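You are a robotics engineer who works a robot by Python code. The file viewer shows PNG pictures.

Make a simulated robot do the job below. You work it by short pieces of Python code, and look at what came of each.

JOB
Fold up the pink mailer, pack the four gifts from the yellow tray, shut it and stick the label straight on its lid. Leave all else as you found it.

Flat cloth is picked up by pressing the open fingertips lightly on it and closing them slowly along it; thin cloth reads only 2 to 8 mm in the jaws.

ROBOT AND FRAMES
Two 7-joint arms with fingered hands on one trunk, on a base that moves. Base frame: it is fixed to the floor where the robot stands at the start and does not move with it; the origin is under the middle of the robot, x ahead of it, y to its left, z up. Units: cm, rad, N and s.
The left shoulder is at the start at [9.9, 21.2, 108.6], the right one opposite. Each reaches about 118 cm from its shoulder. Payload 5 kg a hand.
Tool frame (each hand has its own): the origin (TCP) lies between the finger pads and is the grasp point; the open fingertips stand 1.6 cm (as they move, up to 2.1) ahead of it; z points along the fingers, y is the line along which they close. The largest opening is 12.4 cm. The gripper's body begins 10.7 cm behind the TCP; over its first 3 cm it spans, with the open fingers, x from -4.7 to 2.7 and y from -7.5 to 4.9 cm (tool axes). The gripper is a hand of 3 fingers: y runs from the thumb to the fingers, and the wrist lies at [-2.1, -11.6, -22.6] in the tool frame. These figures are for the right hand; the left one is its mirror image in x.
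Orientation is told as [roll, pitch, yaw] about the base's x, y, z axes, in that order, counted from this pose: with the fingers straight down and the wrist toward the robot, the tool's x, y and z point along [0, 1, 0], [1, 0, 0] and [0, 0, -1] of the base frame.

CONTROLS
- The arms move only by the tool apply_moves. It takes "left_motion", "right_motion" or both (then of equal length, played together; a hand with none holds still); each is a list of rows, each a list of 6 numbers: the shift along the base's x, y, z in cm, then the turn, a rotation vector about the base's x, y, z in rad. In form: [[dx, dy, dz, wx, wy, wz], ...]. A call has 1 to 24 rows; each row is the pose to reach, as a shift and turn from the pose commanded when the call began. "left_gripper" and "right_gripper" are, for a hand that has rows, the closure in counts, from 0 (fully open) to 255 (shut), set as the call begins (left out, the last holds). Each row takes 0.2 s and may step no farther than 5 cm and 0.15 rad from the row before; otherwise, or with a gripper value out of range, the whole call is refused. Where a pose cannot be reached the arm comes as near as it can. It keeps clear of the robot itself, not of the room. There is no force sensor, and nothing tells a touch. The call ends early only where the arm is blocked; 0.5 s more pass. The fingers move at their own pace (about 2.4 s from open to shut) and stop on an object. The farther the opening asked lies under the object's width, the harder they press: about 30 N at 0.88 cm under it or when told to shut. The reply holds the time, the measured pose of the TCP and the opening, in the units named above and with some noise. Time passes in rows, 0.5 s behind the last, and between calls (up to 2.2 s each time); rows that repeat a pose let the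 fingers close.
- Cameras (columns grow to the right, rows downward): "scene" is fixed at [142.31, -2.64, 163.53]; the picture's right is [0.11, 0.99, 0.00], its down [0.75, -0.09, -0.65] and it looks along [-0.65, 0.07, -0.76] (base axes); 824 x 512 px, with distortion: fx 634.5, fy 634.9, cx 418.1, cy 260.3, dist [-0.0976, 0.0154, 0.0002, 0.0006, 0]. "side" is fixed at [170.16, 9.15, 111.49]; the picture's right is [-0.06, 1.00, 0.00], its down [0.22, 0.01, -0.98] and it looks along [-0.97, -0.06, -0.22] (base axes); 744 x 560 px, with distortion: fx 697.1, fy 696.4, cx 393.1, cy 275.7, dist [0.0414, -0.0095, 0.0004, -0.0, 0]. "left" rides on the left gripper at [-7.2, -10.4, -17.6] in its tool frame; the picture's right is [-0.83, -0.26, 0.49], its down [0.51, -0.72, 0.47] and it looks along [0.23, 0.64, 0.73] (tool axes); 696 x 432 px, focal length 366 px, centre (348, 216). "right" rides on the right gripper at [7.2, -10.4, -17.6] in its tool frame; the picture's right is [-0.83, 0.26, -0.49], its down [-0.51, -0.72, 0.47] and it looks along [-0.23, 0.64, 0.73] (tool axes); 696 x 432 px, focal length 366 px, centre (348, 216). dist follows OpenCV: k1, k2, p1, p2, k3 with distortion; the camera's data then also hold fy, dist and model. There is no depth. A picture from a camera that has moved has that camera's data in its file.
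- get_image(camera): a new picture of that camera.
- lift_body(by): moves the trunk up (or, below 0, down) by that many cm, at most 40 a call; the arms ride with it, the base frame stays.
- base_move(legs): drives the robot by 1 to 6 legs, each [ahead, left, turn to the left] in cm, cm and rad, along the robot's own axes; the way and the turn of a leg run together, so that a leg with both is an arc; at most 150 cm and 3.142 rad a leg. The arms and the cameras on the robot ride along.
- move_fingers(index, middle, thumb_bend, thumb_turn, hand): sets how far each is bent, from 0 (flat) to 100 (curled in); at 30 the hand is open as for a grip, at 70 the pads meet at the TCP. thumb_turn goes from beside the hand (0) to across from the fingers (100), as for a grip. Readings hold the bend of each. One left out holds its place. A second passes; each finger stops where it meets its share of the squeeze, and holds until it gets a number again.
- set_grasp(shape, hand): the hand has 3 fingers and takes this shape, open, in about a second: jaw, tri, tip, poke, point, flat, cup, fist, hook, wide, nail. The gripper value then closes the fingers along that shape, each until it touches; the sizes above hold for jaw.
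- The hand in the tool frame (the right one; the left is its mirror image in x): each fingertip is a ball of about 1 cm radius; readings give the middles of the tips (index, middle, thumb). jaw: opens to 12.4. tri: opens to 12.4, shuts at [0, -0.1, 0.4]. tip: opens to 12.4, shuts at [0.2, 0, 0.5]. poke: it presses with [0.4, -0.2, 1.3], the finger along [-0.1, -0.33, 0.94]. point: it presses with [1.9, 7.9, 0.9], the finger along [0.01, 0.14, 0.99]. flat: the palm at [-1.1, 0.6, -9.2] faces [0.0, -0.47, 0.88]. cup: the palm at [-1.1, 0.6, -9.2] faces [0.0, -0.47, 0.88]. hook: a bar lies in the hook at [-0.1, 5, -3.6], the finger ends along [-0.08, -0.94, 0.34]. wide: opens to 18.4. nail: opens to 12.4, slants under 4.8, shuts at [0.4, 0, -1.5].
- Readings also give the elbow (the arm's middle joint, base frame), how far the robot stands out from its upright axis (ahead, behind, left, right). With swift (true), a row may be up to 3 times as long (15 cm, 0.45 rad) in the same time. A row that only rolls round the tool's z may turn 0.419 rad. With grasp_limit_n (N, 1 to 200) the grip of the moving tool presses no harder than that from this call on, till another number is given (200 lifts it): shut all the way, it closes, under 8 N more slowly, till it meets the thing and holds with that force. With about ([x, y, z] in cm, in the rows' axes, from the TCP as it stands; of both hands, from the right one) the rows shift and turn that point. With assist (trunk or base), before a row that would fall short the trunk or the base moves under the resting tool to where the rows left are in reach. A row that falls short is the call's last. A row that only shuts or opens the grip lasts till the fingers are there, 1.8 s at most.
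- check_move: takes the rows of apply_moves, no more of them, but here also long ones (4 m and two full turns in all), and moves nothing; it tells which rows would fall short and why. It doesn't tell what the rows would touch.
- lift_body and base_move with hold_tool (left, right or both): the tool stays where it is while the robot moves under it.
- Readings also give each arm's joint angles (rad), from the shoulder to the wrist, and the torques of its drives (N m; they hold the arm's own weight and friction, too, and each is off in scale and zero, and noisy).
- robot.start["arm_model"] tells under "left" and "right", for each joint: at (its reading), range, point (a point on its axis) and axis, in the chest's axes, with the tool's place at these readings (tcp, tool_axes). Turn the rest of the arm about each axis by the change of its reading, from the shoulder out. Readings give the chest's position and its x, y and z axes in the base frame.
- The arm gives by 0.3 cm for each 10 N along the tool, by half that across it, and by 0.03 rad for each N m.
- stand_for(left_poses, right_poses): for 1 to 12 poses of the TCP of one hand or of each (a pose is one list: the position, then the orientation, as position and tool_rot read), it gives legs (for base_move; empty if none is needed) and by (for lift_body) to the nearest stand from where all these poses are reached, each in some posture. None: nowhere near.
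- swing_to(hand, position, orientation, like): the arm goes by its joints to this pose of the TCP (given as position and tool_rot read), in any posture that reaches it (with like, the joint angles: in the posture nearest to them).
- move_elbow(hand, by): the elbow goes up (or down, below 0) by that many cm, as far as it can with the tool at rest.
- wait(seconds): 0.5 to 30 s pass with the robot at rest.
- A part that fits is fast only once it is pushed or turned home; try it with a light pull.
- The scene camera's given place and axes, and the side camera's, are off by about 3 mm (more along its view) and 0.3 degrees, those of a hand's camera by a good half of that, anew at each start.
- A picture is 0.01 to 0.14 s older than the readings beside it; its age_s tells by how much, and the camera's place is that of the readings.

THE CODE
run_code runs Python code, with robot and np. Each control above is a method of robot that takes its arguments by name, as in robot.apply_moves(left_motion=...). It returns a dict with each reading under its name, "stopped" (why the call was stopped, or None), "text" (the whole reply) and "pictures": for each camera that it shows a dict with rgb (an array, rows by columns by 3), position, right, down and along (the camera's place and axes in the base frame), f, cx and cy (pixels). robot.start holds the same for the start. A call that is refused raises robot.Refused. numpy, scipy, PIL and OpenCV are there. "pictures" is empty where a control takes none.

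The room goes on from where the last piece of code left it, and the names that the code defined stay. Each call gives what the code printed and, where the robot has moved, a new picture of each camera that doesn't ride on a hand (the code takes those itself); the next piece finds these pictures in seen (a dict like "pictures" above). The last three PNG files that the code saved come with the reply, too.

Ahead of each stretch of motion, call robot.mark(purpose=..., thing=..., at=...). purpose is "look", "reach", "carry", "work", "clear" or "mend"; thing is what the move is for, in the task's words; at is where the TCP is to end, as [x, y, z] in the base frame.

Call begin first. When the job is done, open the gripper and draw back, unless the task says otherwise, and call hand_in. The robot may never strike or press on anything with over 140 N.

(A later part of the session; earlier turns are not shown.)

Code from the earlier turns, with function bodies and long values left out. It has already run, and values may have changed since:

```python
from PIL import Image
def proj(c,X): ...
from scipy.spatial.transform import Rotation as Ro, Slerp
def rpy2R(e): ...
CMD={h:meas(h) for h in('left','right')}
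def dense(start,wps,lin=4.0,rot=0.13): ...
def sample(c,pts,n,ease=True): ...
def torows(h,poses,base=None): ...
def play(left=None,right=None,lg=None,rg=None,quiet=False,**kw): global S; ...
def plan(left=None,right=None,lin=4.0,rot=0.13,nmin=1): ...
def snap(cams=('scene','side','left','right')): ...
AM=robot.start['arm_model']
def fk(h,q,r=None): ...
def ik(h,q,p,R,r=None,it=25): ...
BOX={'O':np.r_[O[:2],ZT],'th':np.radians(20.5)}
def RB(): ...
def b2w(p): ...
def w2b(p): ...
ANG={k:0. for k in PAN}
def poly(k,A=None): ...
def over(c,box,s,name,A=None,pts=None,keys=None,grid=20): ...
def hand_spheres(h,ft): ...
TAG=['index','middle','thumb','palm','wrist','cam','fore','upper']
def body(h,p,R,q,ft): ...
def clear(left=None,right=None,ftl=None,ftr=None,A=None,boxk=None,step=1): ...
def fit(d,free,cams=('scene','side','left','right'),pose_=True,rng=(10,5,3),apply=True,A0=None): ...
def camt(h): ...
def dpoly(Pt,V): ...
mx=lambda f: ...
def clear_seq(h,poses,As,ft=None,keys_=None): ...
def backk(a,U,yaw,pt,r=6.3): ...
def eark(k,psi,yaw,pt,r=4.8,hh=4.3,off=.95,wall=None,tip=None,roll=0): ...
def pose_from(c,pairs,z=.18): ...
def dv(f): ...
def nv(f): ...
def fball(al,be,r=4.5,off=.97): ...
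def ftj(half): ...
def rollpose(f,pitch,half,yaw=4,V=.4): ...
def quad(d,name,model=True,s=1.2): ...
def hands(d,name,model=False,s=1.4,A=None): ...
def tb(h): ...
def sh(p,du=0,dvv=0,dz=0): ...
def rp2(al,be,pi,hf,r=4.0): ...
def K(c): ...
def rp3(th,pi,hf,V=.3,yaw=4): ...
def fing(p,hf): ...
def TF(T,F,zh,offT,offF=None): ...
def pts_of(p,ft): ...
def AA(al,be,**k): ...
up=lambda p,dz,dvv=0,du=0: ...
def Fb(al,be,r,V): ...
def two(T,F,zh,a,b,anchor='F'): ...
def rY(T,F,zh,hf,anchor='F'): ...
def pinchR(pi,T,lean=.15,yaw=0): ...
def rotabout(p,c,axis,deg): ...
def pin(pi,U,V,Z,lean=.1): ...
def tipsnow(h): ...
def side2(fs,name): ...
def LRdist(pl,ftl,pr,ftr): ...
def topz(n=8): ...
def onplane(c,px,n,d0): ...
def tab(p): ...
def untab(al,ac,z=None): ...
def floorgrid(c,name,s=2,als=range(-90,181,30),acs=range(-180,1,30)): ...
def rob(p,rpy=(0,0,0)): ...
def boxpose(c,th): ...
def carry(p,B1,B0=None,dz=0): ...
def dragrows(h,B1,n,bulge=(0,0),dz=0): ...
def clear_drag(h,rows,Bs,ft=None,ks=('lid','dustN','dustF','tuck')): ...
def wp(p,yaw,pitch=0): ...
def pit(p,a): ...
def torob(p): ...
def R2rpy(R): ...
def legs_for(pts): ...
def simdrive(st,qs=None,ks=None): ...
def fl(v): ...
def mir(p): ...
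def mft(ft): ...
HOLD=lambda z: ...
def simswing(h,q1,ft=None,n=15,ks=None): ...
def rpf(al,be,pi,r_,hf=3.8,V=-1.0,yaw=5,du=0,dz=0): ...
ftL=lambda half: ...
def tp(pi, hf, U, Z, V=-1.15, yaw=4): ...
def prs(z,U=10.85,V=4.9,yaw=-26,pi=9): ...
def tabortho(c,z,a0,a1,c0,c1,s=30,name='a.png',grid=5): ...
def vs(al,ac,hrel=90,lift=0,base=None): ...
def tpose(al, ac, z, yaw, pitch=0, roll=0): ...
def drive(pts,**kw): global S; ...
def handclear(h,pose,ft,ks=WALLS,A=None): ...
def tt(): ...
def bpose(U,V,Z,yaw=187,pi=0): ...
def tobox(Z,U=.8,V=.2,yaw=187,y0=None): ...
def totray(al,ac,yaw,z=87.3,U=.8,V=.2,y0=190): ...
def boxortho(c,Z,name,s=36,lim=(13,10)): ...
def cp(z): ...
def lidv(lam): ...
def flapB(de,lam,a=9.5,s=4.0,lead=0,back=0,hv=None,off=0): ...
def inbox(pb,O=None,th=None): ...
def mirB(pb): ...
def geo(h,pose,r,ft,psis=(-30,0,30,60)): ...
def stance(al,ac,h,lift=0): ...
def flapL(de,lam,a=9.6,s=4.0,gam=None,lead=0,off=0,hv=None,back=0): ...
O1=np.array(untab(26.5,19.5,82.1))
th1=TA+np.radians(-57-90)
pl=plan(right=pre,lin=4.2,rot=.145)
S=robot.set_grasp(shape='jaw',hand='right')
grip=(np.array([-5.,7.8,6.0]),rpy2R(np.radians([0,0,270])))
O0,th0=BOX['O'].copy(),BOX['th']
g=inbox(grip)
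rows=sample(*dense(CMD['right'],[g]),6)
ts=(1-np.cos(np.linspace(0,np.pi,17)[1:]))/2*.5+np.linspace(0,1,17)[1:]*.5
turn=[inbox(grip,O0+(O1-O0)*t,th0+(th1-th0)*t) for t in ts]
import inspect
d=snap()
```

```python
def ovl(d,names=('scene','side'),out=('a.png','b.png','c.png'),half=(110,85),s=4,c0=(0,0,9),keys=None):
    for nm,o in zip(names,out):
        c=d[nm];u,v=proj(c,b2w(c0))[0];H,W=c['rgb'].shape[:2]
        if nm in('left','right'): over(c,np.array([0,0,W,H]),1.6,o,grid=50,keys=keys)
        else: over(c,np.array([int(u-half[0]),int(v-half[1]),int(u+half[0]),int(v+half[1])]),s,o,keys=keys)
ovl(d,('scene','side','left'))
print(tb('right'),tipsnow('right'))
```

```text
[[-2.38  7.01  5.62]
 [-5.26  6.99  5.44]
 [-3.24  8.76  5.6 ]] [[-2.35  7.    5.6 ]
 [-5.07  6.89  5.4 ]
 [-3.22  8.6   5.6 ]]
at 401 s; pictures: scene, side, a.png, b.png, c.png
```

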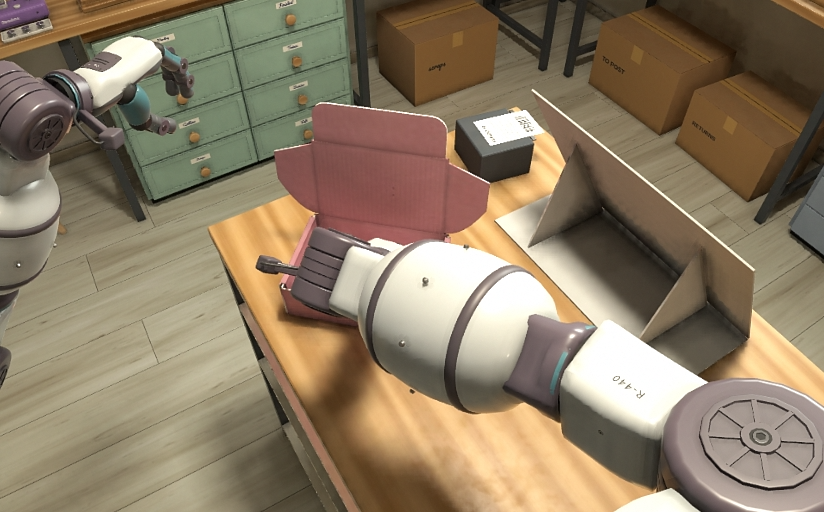

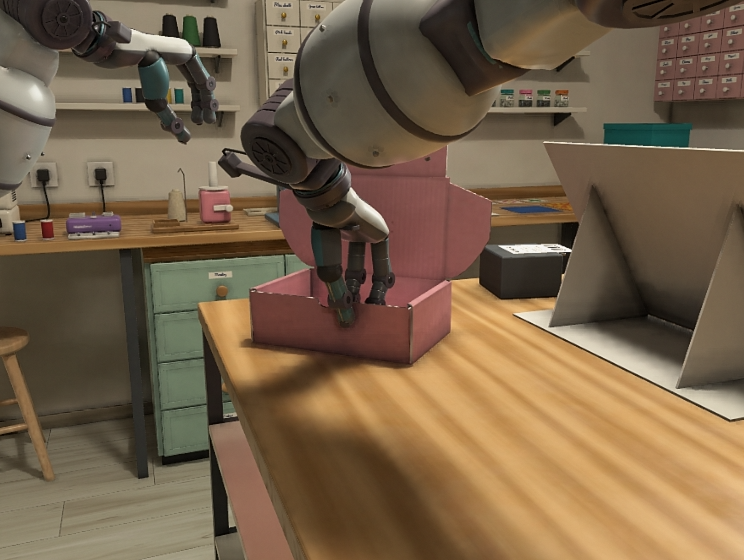

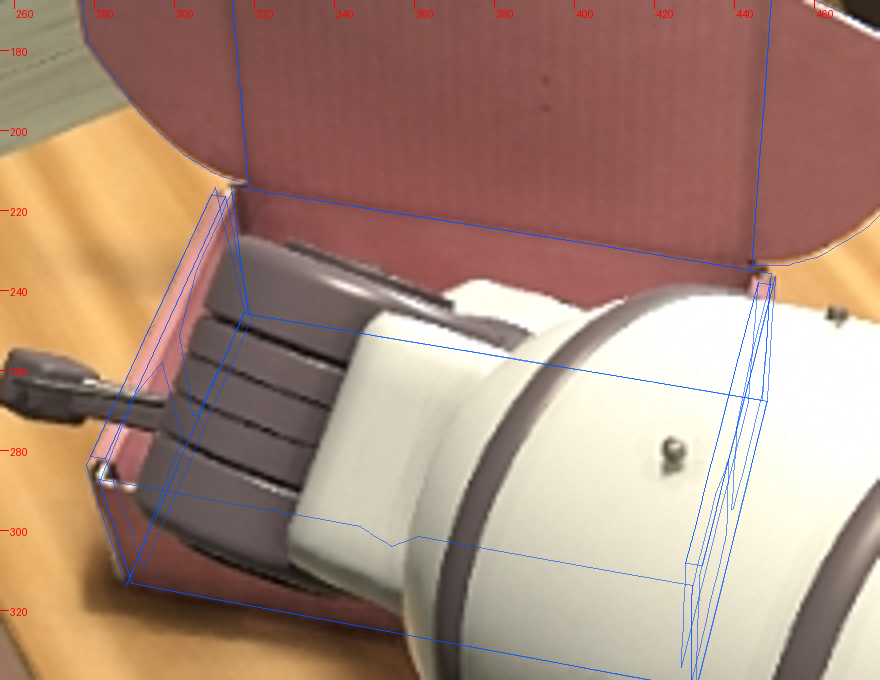

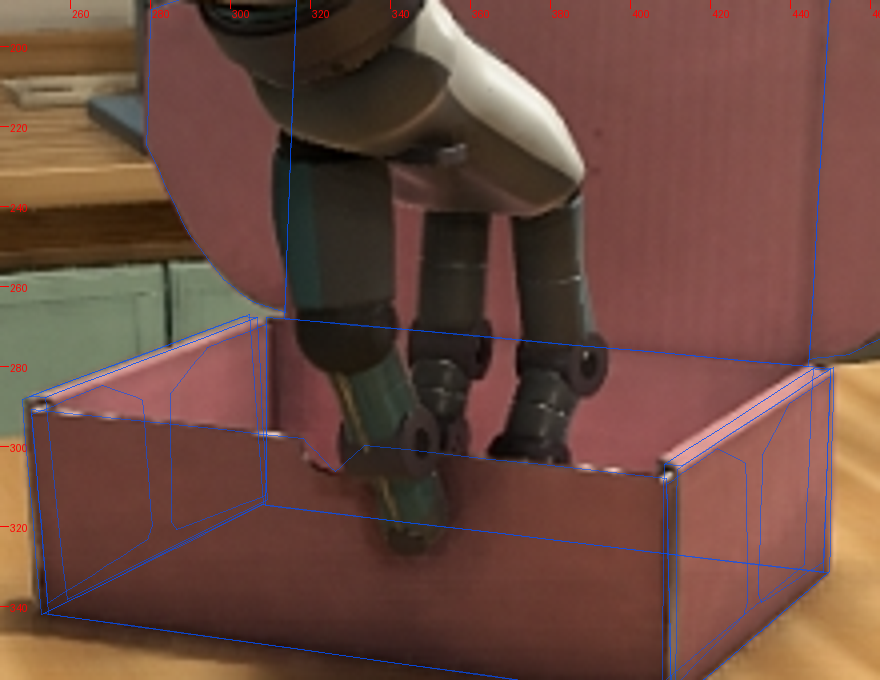

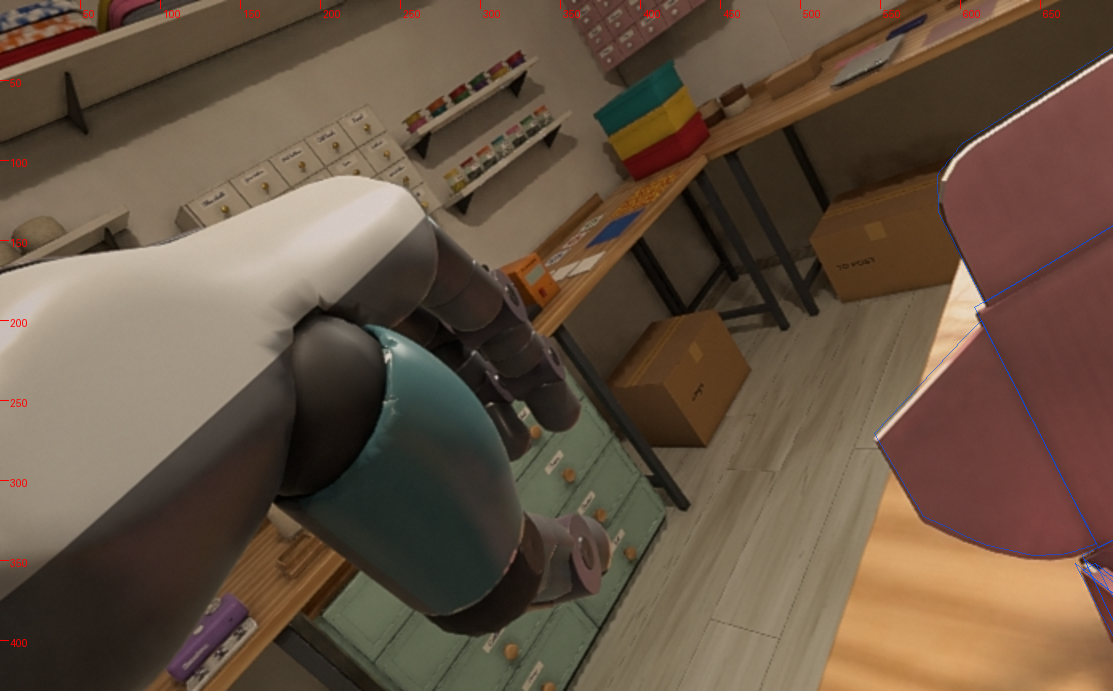

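```python
def seqA(gam=20,lam1=42,lam0=-4):
    L=[flapL(0,lam0,a=17,gam=0),flapL(0,lam0,gam=0)]
    L+=[flapL(de,lam0,gam=gam*de/92) for de in np.linspace(0,92,9)[1:]]
    L+=[flapL(92,l,gam=gam) for l in np.linspace(lam0,lam1,6)[1:]]
    L+=[flapL(92,lam1,gam=gam,a=17)]
    return L
def track(h,poses,q0,hs):
    q=np.array(q0);out=[];prev=None
    for p in poses:
        for pp in ([p] if prev is None else sample(*dense(prev,[p]),4)): q,e=ik(h,q,*pp)
        prev=p;out.append((q.copy(),e,body(h,p[0],p[1],q,hs)))
    return out
def lr(a,b):
    D=np.linalg.norm(a[:,None,:3]-b[None,:,:3],axis=2)-a[:,None,3]-b[None,:,3];j,k=np.unravel_index(D.argmin(),D.shape)
    return round(float(D[j,k]),1),TAG[int(a[j,4])],TAG[int(b[k,4])]
print(np.array(AM['left']['range']).T,np.array(AM['right']['range']).T)
print(S['left_joint angles'],S['right_joint angles'])
for gam in (20,28):
    L=seqA(gam);PL_=[inbox(p) for p in L];PR_=[inbox(mirB(p)) for p in L]
    tl=track('left',[CMD['left']]+PL_,S['left_joint angles'],hand_spheres('left',ftL(1.1)))
    tr=track('right',[CMD['right']]+PR_,S['right_joint angles'],hand_spheres('right',ftj(1.1)))
    print('gam',gam)
    for a,b in zip(tl,tr): print(a[0].round(1),'%.3f'%a[1],b[0].round(1),'%.3f'%b[1],lr(a[2],b[2]))
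```

```text
[[-1.15 -0.4  -2.57  0.03 -2.86 -2.01 -3.  ]
 [ 2.97  2.57  2.57  2.51  2.86  2.01  3.  ]] [[-1.15 -0.4  -2.57  0.03 -2.86 -2.01 -3.  ]
 [ 2.97  2.57  2.57  2.51  2.86  2.01  3.  ]]
[0.717, 0.695, 0.367, 2.388, 0.351, -1.613, 0.454] [2.098, 0.304, -1.873, 1.906, 0.824, -1.203, 1.564]
gam 20
[ 0.7  0.7  0.4  2.4  0.3 -1.6  0.5] 0.000 [ 2.1  0.3 -1.9  1.9  0.8 -1.2  1.6] 0.000 (19.6, 'cam', 'cam')
[ 1.4  0.9 -0.5  1.9  0.8 -1.9  1. ] 0.001 [ 2.3  0.2 -1.7  1.3  1.5 -1.   0.6] 0.000 (11.3, 'cam', 'cam')
[ 1.3  1.  -0.5  2.   0.7 -1.8  1. ] 0.000 [ 2.2  0.3 -1.8  1.3  1.4 -1.   0.7] 0.000 (11.3, 'cam', 'cam')
[ 1.3  0.9 -0.6  1.9  0.7 -1.9  1.2] 0.001 [ 2.2  0.2 -1.8  1.4  1.3 -1.1  0.9] 0.001 (7.6, 'cam', 'cam')
[ 1.4  0.9 -0.7  1.9  0.8 -2.   1.4] 0.000 [ 2.2  0.2 -1.8  1.3  1.3 -1.2  1.1] 0.001 (4.9, 'cam', 'cam')
[ 1.6  1.  -1.   1.9  0.9 -2.   1.7] 0.000 [ 2.3  0.2 -1.8  1.3  1.4 -1.3  1.3] 0.001 (3.4, 'cam', 'cam')
[ 1.8  1.  -1.2  1.8  1.1 -2.   2. ] 0.001 [ 2.3  0.1 -1.8  1.3  1.4 -1.4  1.5] 0.001 (3.1, 'cam', 'cam')
[ 1.9  1.  -1.3  1.8  1.2 -2.   2.2] 0.001 [ 2.3  0.1 -1.8  1.2  1.5 -1.5  1.6] 0.000 (3.9, 'cam', 'cam')
[ 2.   1.  -1.4  1.8  1.3 -2.   2.4] 0.001 [ 2.3  0.1 -1.8  1.2  1.5 -1.6  1.8] 0.000 (4.3, 'wrist', 'wrist')
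[ 2.   1.  -1.4  1.7  1.4 -2.   2.6] 0.001 [ 2.2  0.  -1.8  1.2  1.6 -1.6  2. ] 0.000 (3.6, 'wrist', 'wrist')
[ 1.9  0.9 -1.4  1.7  1.5 -2.   2.8] 0.000 [ 2.2  0.  -1.8  1.1  1.6 -1.7  2.2] 0.000 (3.2, 'wrist', 'wrist')
[ 1.9  1.  -1.4  1.9  1.4 -2.   3. ] 0.001 [ 2.2  0.1 -1.8  1.4  1.5 -1.5  2.3] 0.000 (3.2, 'wrist', 'wrist')
[ 1.7  1.  -1.2  2.   1.2 -2.   3. ] 0.024 [ 2.3  0.2 -1.8  1.6  1.4 -1.4  2.5] 0.000 (3.2, 'wrist', 'wrist')
[ 1.6  1.  -1.1  2.1  0.9 -2.   3. ] 0.077 [ 2.2  0.3 -1.9  1.7  1.2 -1.3  2.7] 0.000 (3.2, 'wrist', 'wrist')
[ 1.4  1.  -1.   2.2  0.7 -2.   3. ] 0.105 [ 2.2  0.3 -1.9  1.8  1.  -1.3  2.9] 0.000 (3.2, 'wrist', 'wrist')
[ 1.2  0.9 -0.9  2.3  0.4 -2.   3. ] 0.103 [ 2.1  0.4 -1.9  1.9  0.7 -1.3  3. ] 0.000 (3.2, 'wrist', 'wrist')
[ 1.4  0.9 -0.9  2.4  0.5 -2.   3. ] 0.253 [ 2.2  0.5 -1.8  2.1  0.8 -1.4  3. ] 0.000 (3.2, 'wrist', 'wrist')
gam 28
[ 0.7  0.7  0.4  2.4  0.3 -1.6  0.5] 0.000 [ 2.1  0.3 -1.9  1.9  0.8 -1.2  1.6] 0.000 (19.6, 'cam', 'cam')
[ 1.4  0.9 -0.5  1.9  0.8 -1.9  1. ] 0.001 [ 2.3  0.2 -1.7  1.3  1.5 -1.   0.6] 0.000 (11.3, 'cam', 'cam')
[ 1.3  1.  -0.5  2.   0.7 -1.8  1. ] 0.000 [ 2.2  0.3 -1.8  1.3  1.4 -1.   0.7] 0.000 (11.3, 'cam', 'cam')
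[ 1.3  0.9 -0.5  1.9  0.7 -1.9  1.2] 0.001 [ 2.2  0.2 -1.8  1.3  1.4 -1.1  0.9] 0.001 (7.7, 'cam', 'cam')
[ 1.4  0.9 -0.7  1.9  0.8 -2.   1.4] 0.000 [ 2.2  0.2 -1.8  1.3  1.4 -1.2  1.1] 0.001 (5.5, 'cam', 'cam')
[ 1.6  1.  -0.9  1.9  1.  -2.   1.7] 0.000 [ 2.3  0.1 -1.8  1.3  1.4 -1.3  1.3] 0.001 (4.6, 'cam', 'cam')
[ 1.7  1.  -1.1  1.8  1.1 -2.   1.9] 0.001 [ 2.3  0.1 -1.8  1.2  1.5 -1.4  1.4] 0.000 (5.2, 'cam', 'cam')
[ 1.8  1.  -1.2  1.8  1.2 -2.   2.2] 0.001 [ 2.2  0.1 -1.8  1.2  1.5 -1.5  1.6] 0.000 (7.0, 'cam', 'cam')
[ 1.8  1.  -1.2  1.8  1.3 -2.   2.4] 0.001 [ 2.2  0.1 -1.8  1.2  1.6 -1.5  1.8] 0.000 (9.3, 'wrist', 'wrist')
[ 1.8  1.  -1.1  1.8  1.4 -2.   2.6] 0.000 [ 2.2  0.1 -1.8  1.1  1.6 -1.6  1.9] 0.000 (9.7, 'wrist', 'wrist')
[ 1.8  1.  -1.1  1.8  1.5 -2.   2.8] 0.000 [ 2.2  0.1 -1.8  1.1  1.7 -1.6  2.1] 0.000 (10.4, 'wrist', 'wrist')
[ 1.7  1.  -1.1  1.9  1.3 -1.9  2.9] 0.001 [ 2.2  0.2 -1.8  1.4  1.6 -1.5  2.3] 0.000 (10.4, 'wrist', 'wrist')
[ 1.6  1.  -1.   2.1  1.2 -1.9  3. ] 0.000 [ 2.2  0.3 -1.8  1.6  1.4 -1.3  2.4] 0.000 (10.4, 'wrist', 'wrist')
[ 1.4  1.  -0.9  2.2  0.9 -2.   3. ] 0.000 [ 2.2  0.4 -1.8  1.7  1.3 -1.2  2.6] 0.000 (10.4, 'wrist', 'wrist')
[ 1.2  1.  -0.8  2.3  0.7 -2.   3. ] 0.001 [ 2.2  0.4 -1.9  1.8  1.  -1.1  2.8] 0.000 (10.4, 'wrist', 'wrist')
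[ 1.1  1.  -0.8  2.3  0.4 -2.   3. ] 0.001 [ 2.1  0.5 -1.9  1.9  0.7 -1.1  3. ] 0.000 (10.4, 'wrist', 'wrist')
[ 1.2  1.  -0.8  2.5  0.5 -2.   3. ] 0.112 [ 2.2  0.5 -1.9  2.1  0.8 -1.2  3. ] 0.000 (10.4, 'wrist', 'wrist')
at 401 s; pictures: none, as the robot has not moved
```

```python
def iko(h,q,p,R,it=40):
    """ik that also climbs away from joint limits in the null space"""
    q=np.array(q,float);lim=np.array(AM[h]['range']);mid=lim.mean(1);hw=(lim[:,1]-lim[:,0])/2
    for _ in range(it):
        q,e=ik(h,q,p,R,it=6)
        pp,RR,pts,axs=fk(h,q);J=np.vstack([np.cross(axs,pp-pts).T/50,axs.T]);n=np.linalg.svd(J)[2][-1]
        m=np.minimum(q-lim[:,0],lim[:,1]-q);g=np.sign(mid-q)*np.exp(-m/.15);g/=np.abs(g).max()
        s=n@g
        if abs(s)<.02:break
        q=np.clip(q+n*s*.06,lim[:,0],lim[:,1])
    q,e=ik(h,q,p,R);return q,e,np.minimum(q-lim[:,0],lim[:,1]-q).min()
for dth in (0,-13,-22):
  for dz in (0,-10):
    for gam in (24,):
        L=seqA(gam);O=BOX['O']+[0,0,dz];th=BOX['th']+np.radians(dth);res=[]
        for h,ps in(('left',[inbox(p,O,th) for p in L]),('right',[inbox(mirB(p),O,th) for p in L])):
            q=np.array(S[h+'_joint angles']);o=[]
            for pp in sample(*dense(CMD[h],[ps[0]]),6): q,e=ik(h,q,*pp)
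            for p in ps:
                q,e,m=iko(h,q,*p,it=15);o.append(round(m,2) if e<.005 else -1)
            print(dth,dz,gam,h[0],o,q.round(1))
```

```text
0 0 24 l [np.float64(0.14), np.float64(0.33), np.float64(0.24), np.float64(0.17), np.float64(0.13), np.float64(0.12), np.float64(0.15), np.float64(0.22), np.float64(0.3), np.float64(0.18), np.float64(0.03), -1, -1, -1, -1, -1] [ 1.3  1.  -0.9  2.4  0.5 -2.   3. ]
0 0 24 r [np.float64(0.66), np.float64(0.67), np.float64(0.64), np.float64(0.61), np.float64(0.57), np.float64(0.53), np.float64(0.49), np.float64(0.46), np.float64(0.44), np.float64(0.43), np.float64(0.55), np.float64(0.53), np.float64(0.4), np.float64(0.34), np.float64(0.37), np.float64(0.39)] [ 1.7  0.5 -1.3  2.1  0.6 -1.6  2.6]
0 -10 24 l [np.float64(0.09), np.float64(0.25), np.float64(0.14), np.float64(0.15), np.float64(0.09), np.float64(0.18), np.float64(0.2), np.float64(0.26), np.float64(0.33), np.float64(0.16), np.float64(0.01), np.float64(0.02), np.float64(0.03), np.float64(0.02), np.float64(0.07), -1] [ 1.   0.9 -0.8  2.4  0.2 -2.   3. ]
0 -10 24 r [np.float64(0.66), np.float64(0.66), np.float64(0.64), np.float64(0.6), np.float64(0.57), np.float64(0.53), np.float64(0.49), np.float64(0.47), np.float64(0.45), np.float64(0.44), np.float64(0.55), np.float64(0.51), np.float64(0.42), np.float64(0.41), np.float64(0.49), np.float64(0.45)] [ 1.4  0.5 -1.2  2.   0.3 -1.6  2.5]
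-13 0 24 l [np.float64(0.11), np.float64(0.3), np.float64(0.24), np.float64(0.17), np.float64(0.12), np.float64(0.09), np.float64(0.1), np.float64(0.14), np.float64(0.21), np.float64(0.3), np.float64(0.3), np.float64(0.17), np.float64(0.04), np.float64(0.08), np.float64(0.16), np.float64(0.07)] [ 1.2  1.1 -0.7  2.4  0.5 -1.9  2.9]
-13 0 24 r [np.float64(0.72), np.float64(0.73), np.float64(0.69), np.float64(0.63), np.float64(0.57), np.float64(0.53), np.float64(0.49), np.float64(0.46), np.float64(0.45), np.float64(0.45), np.float64(0.43), np.float64(0.25), np.float64(0.08), np.float64(0.15), np.float64(0.21), np.float64(0.12)] [ 1.6  0.4 -1.3  2.1  0.5 -1.9  2.8]
-13 -10 24 l [np.float64(0.24), np.float64(0.43), np.float64(0.35), np.float64(0.26), np.float64(0.19), np.float64(0.15), np.float64(0.15), np.float64(0.18), np.float64(0.24), np.float64(0.32), np.float64(0.29), np.float64(0.16), np.float64(0.05), np.float64(0.07), np.float64(0.21), np.float64(0.13)] [ 0.8  0.9 -0.6  2.4  0.2 -1.8  2.7]
-13 -10 24 r [np.float64(0.72), np.float64(0.73), np.float64(0.69), np.float64(0.64), np.float64(0.6), np.float64(0.56), np.float64(0.53), np.float64(0.5), np.float64(0.49), np.float64(0.48), np.float64(0.39), np.float64(0.22), np.float64(0.09), np.float64(0.22), np.float64(0.33), np.float64(0.2)] [ 1.3  0.4 -1.2  2.1  0.2 -1.8  2.6]
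-22 0 24 l [np.float64(0.2), np.float64(0.41), np.float64(0.36), np.float64(0.3), np.float64(0.25), np.float64(0.22), np.float64(0.22), np.float64(0.25), np.float64(0.3), np.float64(0.36), np.float64(0.44), np.float64(0.36), np.float64(0.24), np.float64(0.13), np.float64(0.11), np.float64(0.1)] [ 1.6  1.3 -1.2  2.4  0.7 -1.6  2.9]
-22 0 24 r [np.float64(0.7), np.float64(0.74), np.float64(0.65), np.float64(0.59), np.float64(0.54), np.float64(0.5), np.float64(0.47), np.float64(0.45), np.float64(0.45), np.float64(0.44), np.float64(0.26), np.float64(0.07), -1, -1, -1, -1] [ 3.  -0.4 -2.6  2.1  2.3 -0.1  3. ]
-22 -10 24 l [np.float64(0.33), np.float64(0.54), np.float64(0.47), np.float64(0.4), np.float64(0.33), np.float64(0.29), np.float64(0.27), np.float64(0.3), np.float64(0.35), np.float64(0.42), np.float64(0.45), np.float64(0.32), np.float64(0.2), np.float64(0.1), np.float64(0.1), np.float64(0.13)] [ 1.2  1.2 -1.   2.4  0.4 -1.5  2.9]
-22 -10 24 r [np.float64(0.75), np.float64(0.75), np.float64(0.69), np.float64(0.62), np.float64(0.57), np.float64(0.54), np.float64(0.51), np.float64(0.49), np.float64(0.49), np.float64(0.4), np.float64(0.21), np.float64(0.01), np.float64(0.11), np.float64(0.14), np.float64(0.2), np.float64(0.03)] [ 1.3  0.3 -1.2  2.1  0.1 -2.   2.7]
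at 401 s; pictures: none, as the robot has not moved
```

```python
p0=CMD['right'];sh=np.array(untab(26.6,19.4,0))-np.array(untab(*tab(BOX['O'])[:2],0));print(sh)
ps=[]
for t in np.linspace(0,1,5)[1:]:
    p=rotabout(p0,(0,0,0),(0,0,1),-16*t);ps.append((p[0]+sh*t+[0,0,-.1*t],p[1]))
clear(right=ps)
r=robot.check_move(right_motion=torows('right',ps));print(r['text'][:300])
if r['text'].startswith('every row'):
    robot.mark(purpose='work',thing='pink mailer (turn its front toward the robot)',at=ps[-1][0].tolist())
    play(right=ps)
    BOX['O']=BOX['O']+sh;BOX['th']+=np.radians(-14)
    d=snap();fit(d,['back','lid'],cams=('scene','side','left'),rng=(12,6,3))
    print(tab(BOX['O']),np.degrees(BOX['th'])+90-24.7,tb('right'))
    ovl(d,('scene','side'))
```

```text
[-0.86  0.45  0.  ]
right q [ 2.07  0.2  -1.84  1.86  0.85 -1.42  1.81] elbow [125.56  18.38 122.22]
{'r:table': (4.4, 'middle', 2), 'L-R': (16.4, 'cam', 'wrist', 3)}
every row is in reach
right fingertips at the last pose, as now bent (base frame): [[83.8, -3.7, 87.6], [85.3, -1.4, 87.4], [85.6, -4.0, 87.6]]
right [84.92 -3.35 87.88] [ 0.01 -0.    2.3 ] err [ 0.06  0.05 -0.12] 0.008 w 0.14 [71.0, 69.0, 70.0, 100.0] elb [125.92, 18.77, 122.2]
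fit n 551 med 0.68 shift [ 0.15 -0.28] dth -3.14 {'back': (np.float64(88.6), np.float64(0.6)), 'lid': (np.float64(-4.7), np.float64(0.7))}
[26.32 19.56] -61.0974114547887 [[-2.45  7.08  5.4 ]
 [-5.45  6.97  5.28]
 [-3.29  8.66  5.47]]
at 402 s; pictures: scene, side, a.png, b.png
```

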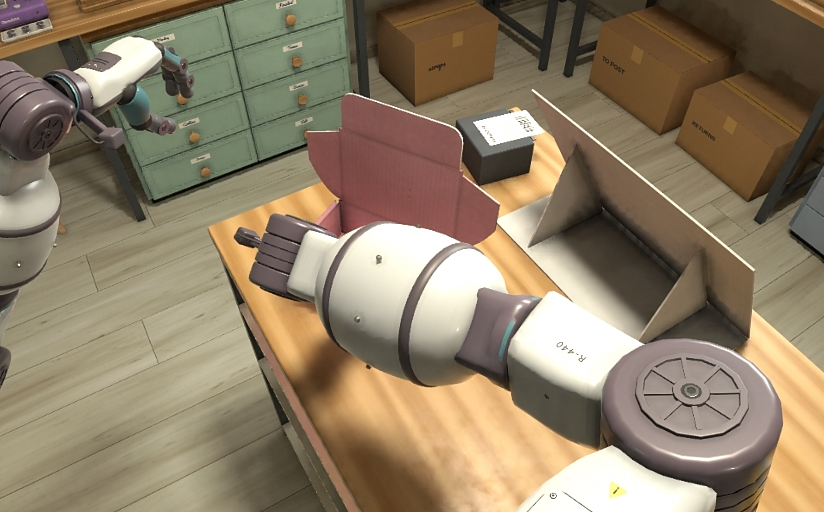

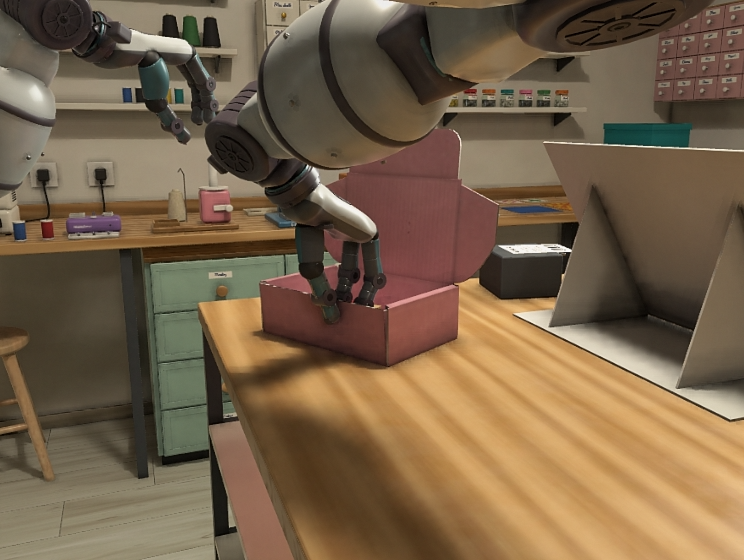

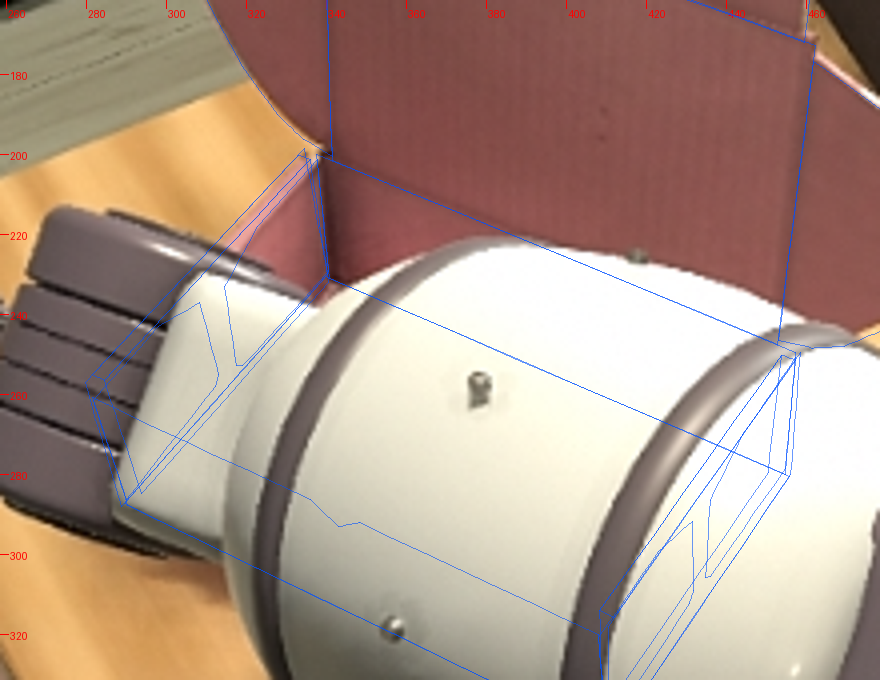

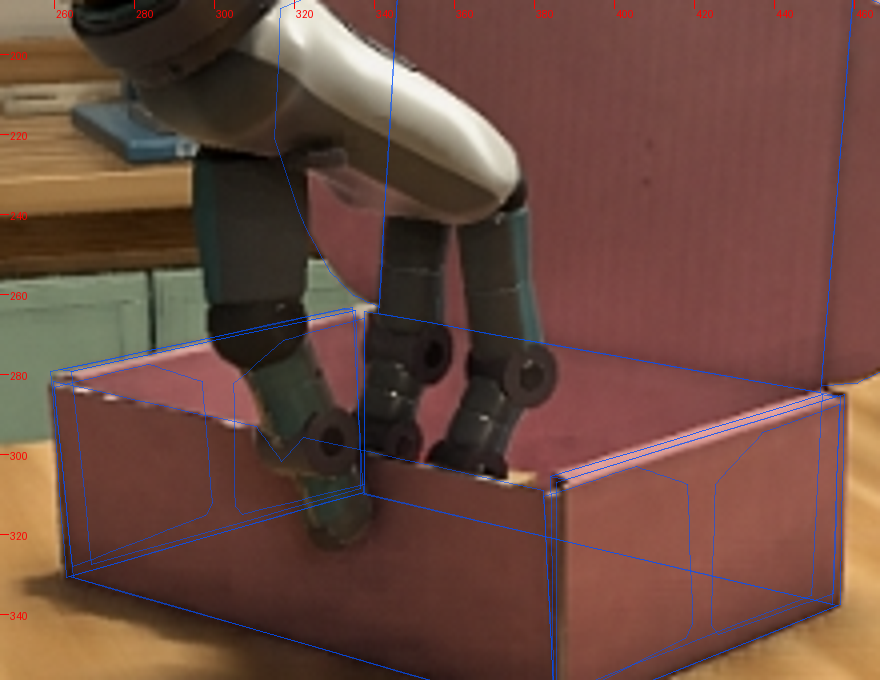

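```python
robot.mark(purpose='clear',thing='front wall of the pink mailer',at=(CMD['right'][0]+[0,0,5]).tolist())
p0=CMD['right']
lam0=90-ANG['back']-0+ANG['lid']*1.0
print('hinge',poly('lid')[:4].round(2))
pre=flapL(0,-6,a=19,s=5.0,gam=0)
PLp,PRp=inbox(pre),inbox(mirB(pre))
up=(p0[0]+[0,0,5.5],p0[1]);mid=(b2w((-9,2.5,19)),Slerp([0,1],Ro.from_matrix([p0[1],PRp[1]]))(.6).as_matrix())
l0=CMD['left'];print(w2b(l0[0]),(RB().T@l0[1]).round(2))
midL=(b2w((18,-1,29)),Slerp([0,1],Ro.from_matrix([l0[1],PLp[1]]))(.6).as_matrix())
pl=plan(left=[midL,PLp],right=[up,mid,PRp])
print(len(pl['left']))
clear(pl['left'],pl['right'],ftL(2.9),ftj(2.9),boxk=['lid','tuck','dustF','dustN','front','inN','outN'])
r=robot.check_move(left_motion=torows('left',pl['left']),right_motion=torows('right',pl['right']));print(r['text'][:600])
```

```text
hinge [[-10.55  -7.58   7.5 ]
 [ 10.55  -7.58   7.5 ]
 [ 10.55  -9.11  21.87]
 [-10.55  -9.11  21.87]]
[28.73  4.89 28.9 ] [[ 0.98  0.19  0.11]
 [ 0.22 -0.85 -0.49]
 [ 0.    0.5  -0.87]]
9
left q [ 1.39  0.6  -0.18  1.69  0.56 -1.95  0.36] elbow [ 79.75 -42.48 100.49]
right q [ 2.25  0.3  -1.65  1.39  1.32 -1.25  0.95] elbow [130.11  20.32 131.34]
{'l:lid': (5.8, 'index', 8), 'l:tuck': (4.4, 'index', 7), 'l:dustF': (6.0, 'index', 8), 'r:board': (7.3, 'middle', 8), 'r:lid': (1.4, 'index', 6), 'r:tuck': (0.5, 'index', 6), 'r:dustN': (1.6, 'index', 6), 'r:front': (2.0, 'middle', 0), 'r:inN': (4.4, 'middle', 0), 'r:outN': (5.0, 'middle', 0), 'L-R': (9.9, 'cam', 'cam', 4)}
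every row is in reach
left fingertips at the last pose, as now bent (base frame): [[58.3, -6.3, 108.2], [56.9, -8.2, 108.2], [62.2, -10.2, 109.0]]
right fingertips at the last pose, as now bent (base frame): [[76.8, 16.0, 108.5], [77.9, 18.7, 108.2], [78.6, 16.1, 108.6]]
at 402 s; pictures: scene, side
```

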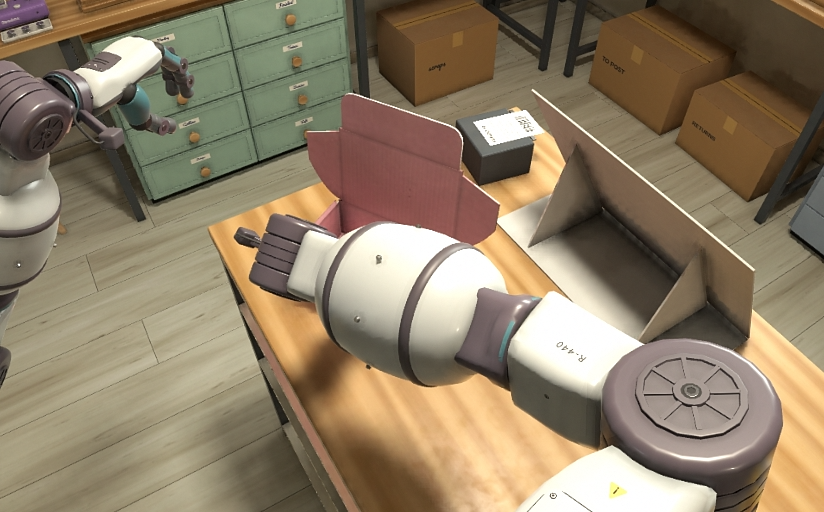

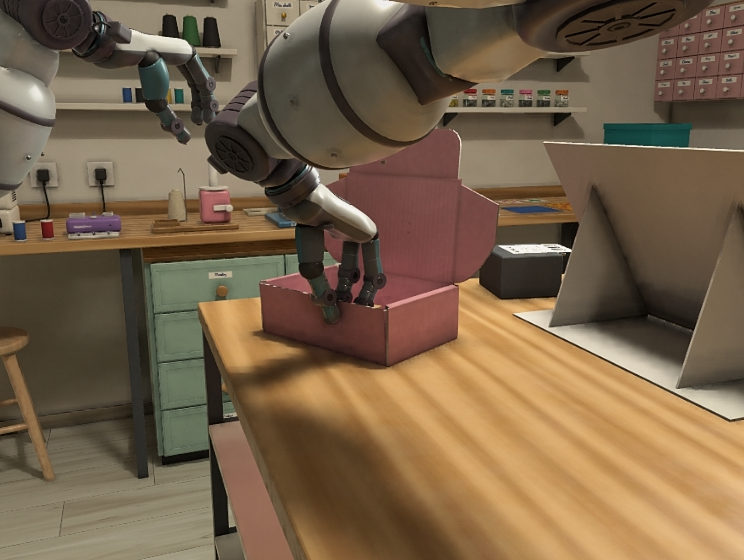

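```python
pre=flapL(0,-6,a=17.5,s=4.8,gam=0)
PLp,PRp=inbox(pre),inbox(mirB(pre))
up=(p0[0]+[0,0,5.5],p0[1]);mid=(b2w((-15,-1,23.5)),Slerp([0,1],Ro.from_matrix([p0[1],PRp[1]]))(.75).as_matrix())
pl=plan(left=[midL,PLp],right=[up,mid,PRp],lin=3.5)
clear(pl['left'],pl['right'],ftL(2.9),ftj(2.9),boxk=['lid','tuck','dustF','dustN','front','inN','outN'])
r=robot.check_move(left_motion=torows('left',pl['left']),right_motion=torows('right',pl['right']));print(r['text'][:100])
if r['text'].startswith('every row'):
    play(right=[p0],rg=185)
    print(tb('right'))
```

```text
left q [ 1.36  0.6  -0.18  1.7   0.56 -1.93  0.37] elbow [ 80.23 -42.87  99.49]
right q [ 2.24  0.3  -1.66  1.4   1.31 -1.23  0.97] elbow [130.07  20.42 130.75]
{'l:lid': (4.8, 'index', 9), 'l:tuck': (4.2, 'index', 8), 'l:dustF': (4.7, 'index', 9), 'r:board': (6.9, 'middle', 9), 'r:table': (7.7, 'index', 0), 'r:lid': (3.4, 'index', 8), 'r:tuck': (3.2, 'index', 8), 'r:dustN': (2.9, 'index', 8), 'r:front': (1.9, 'middle', 0), 'r:inN': (4.3, 'middle', 0), 'r:outN': (4.9, 'middle', 0), 'L-R': (11.1, 'cam', 'cam', 4)}
every row is in reach
left fingertips at the last pose, as now bent (base frame): [[58.6, -6.2, 106.
right [84.97 -3.33 87.89] [ 0.01 -0.    2.3 ] err [ 0.11  0.07 -0.11] 0.008 w 3.35 [59.0, 59.0, 59.0, 100.0] elb [125.92, 18.77, 122.2]
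[[-3.36  5.14  5.31]
 [-5.75  5.62  5.28]
 [-3.03 10.59  5.49]]
at 404 s; pictures: scene, side
```

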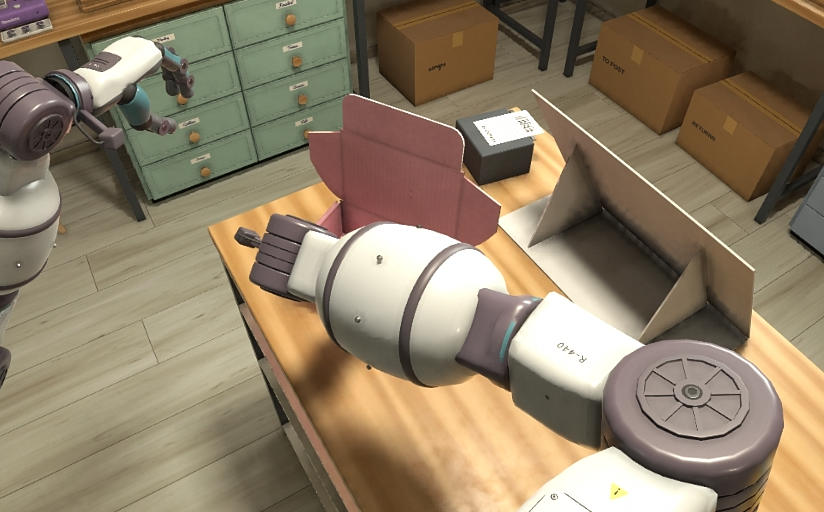

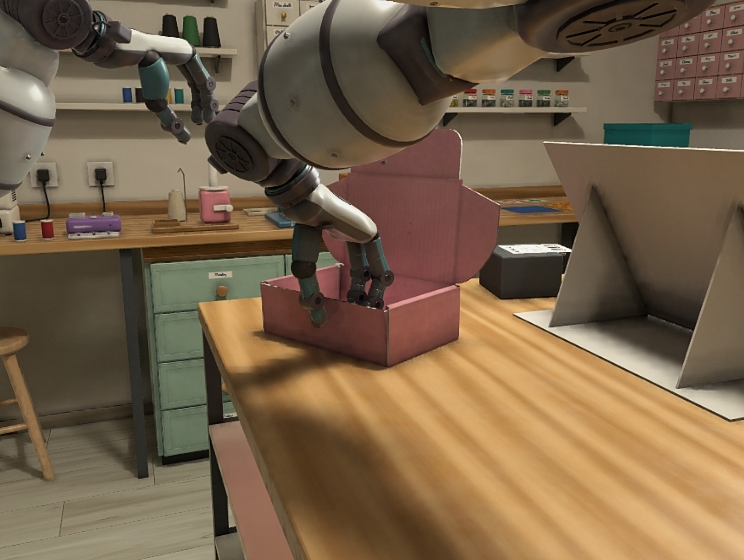

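```python
robot.mark(purpose='reach',thing='dust flaps of the pink mailer',at=PRp[0].tolist())
play(pl['left'],pl['right'])
d=snap();fit(d,['front','back','lid','tuck','dustF','dustN'],rng=(8,5,3))
print(tab(BOX['O']),np.degrees(BOX['th'])+90-24.7,S['left_joint angles'],S['right_joint angles'])
ovl(d,('scene','left','right'))
```

```text
left [ 60.21  -8.45 107.45] [-0.   0.1  2.5] err [ 0.63 -0.17 -0.  ] 0.003 w 3.42 [59.0, 59.0, 59.0, 100.0] elb [77.94, -48.2, 103.45]
right [ 78.13  16.48 107.57] [0.  0.1 2.5] err [0.33 0.05 0.12] 0.004 w 3.37 [59.0, 59.0, 59.0, 100.0] elb [130.4, 20.8, 130.83]
fit n 1472 med 0.72 shift [-0.32  0.13] dth 0.55 {'front': (np.float64(88.2), np.float64(0.3)), 'back': (np.float64(85.5), np.float64(0.2)), 'lid': (np.float64(-0.4), np.float64(0.2)), 'tuck': (np.float64(-1.1), np.float64(0.5)), 'dustF': (np.float64(-0.1), np.float64(0.7)), 'dustN': (np.float64(3.4), np.float64(0.6))}
[26.66 19.6 ] -60.54522055149614 [1.408, 0.747, -0.351, 1.721, 0.74, -1.843, 0.515] [2.251, 0.309, -1.663, 1.407, 1.311, -1.232, 0.974]
at 407 s; pictures: scene, side, a.png, b.png, c.png
```

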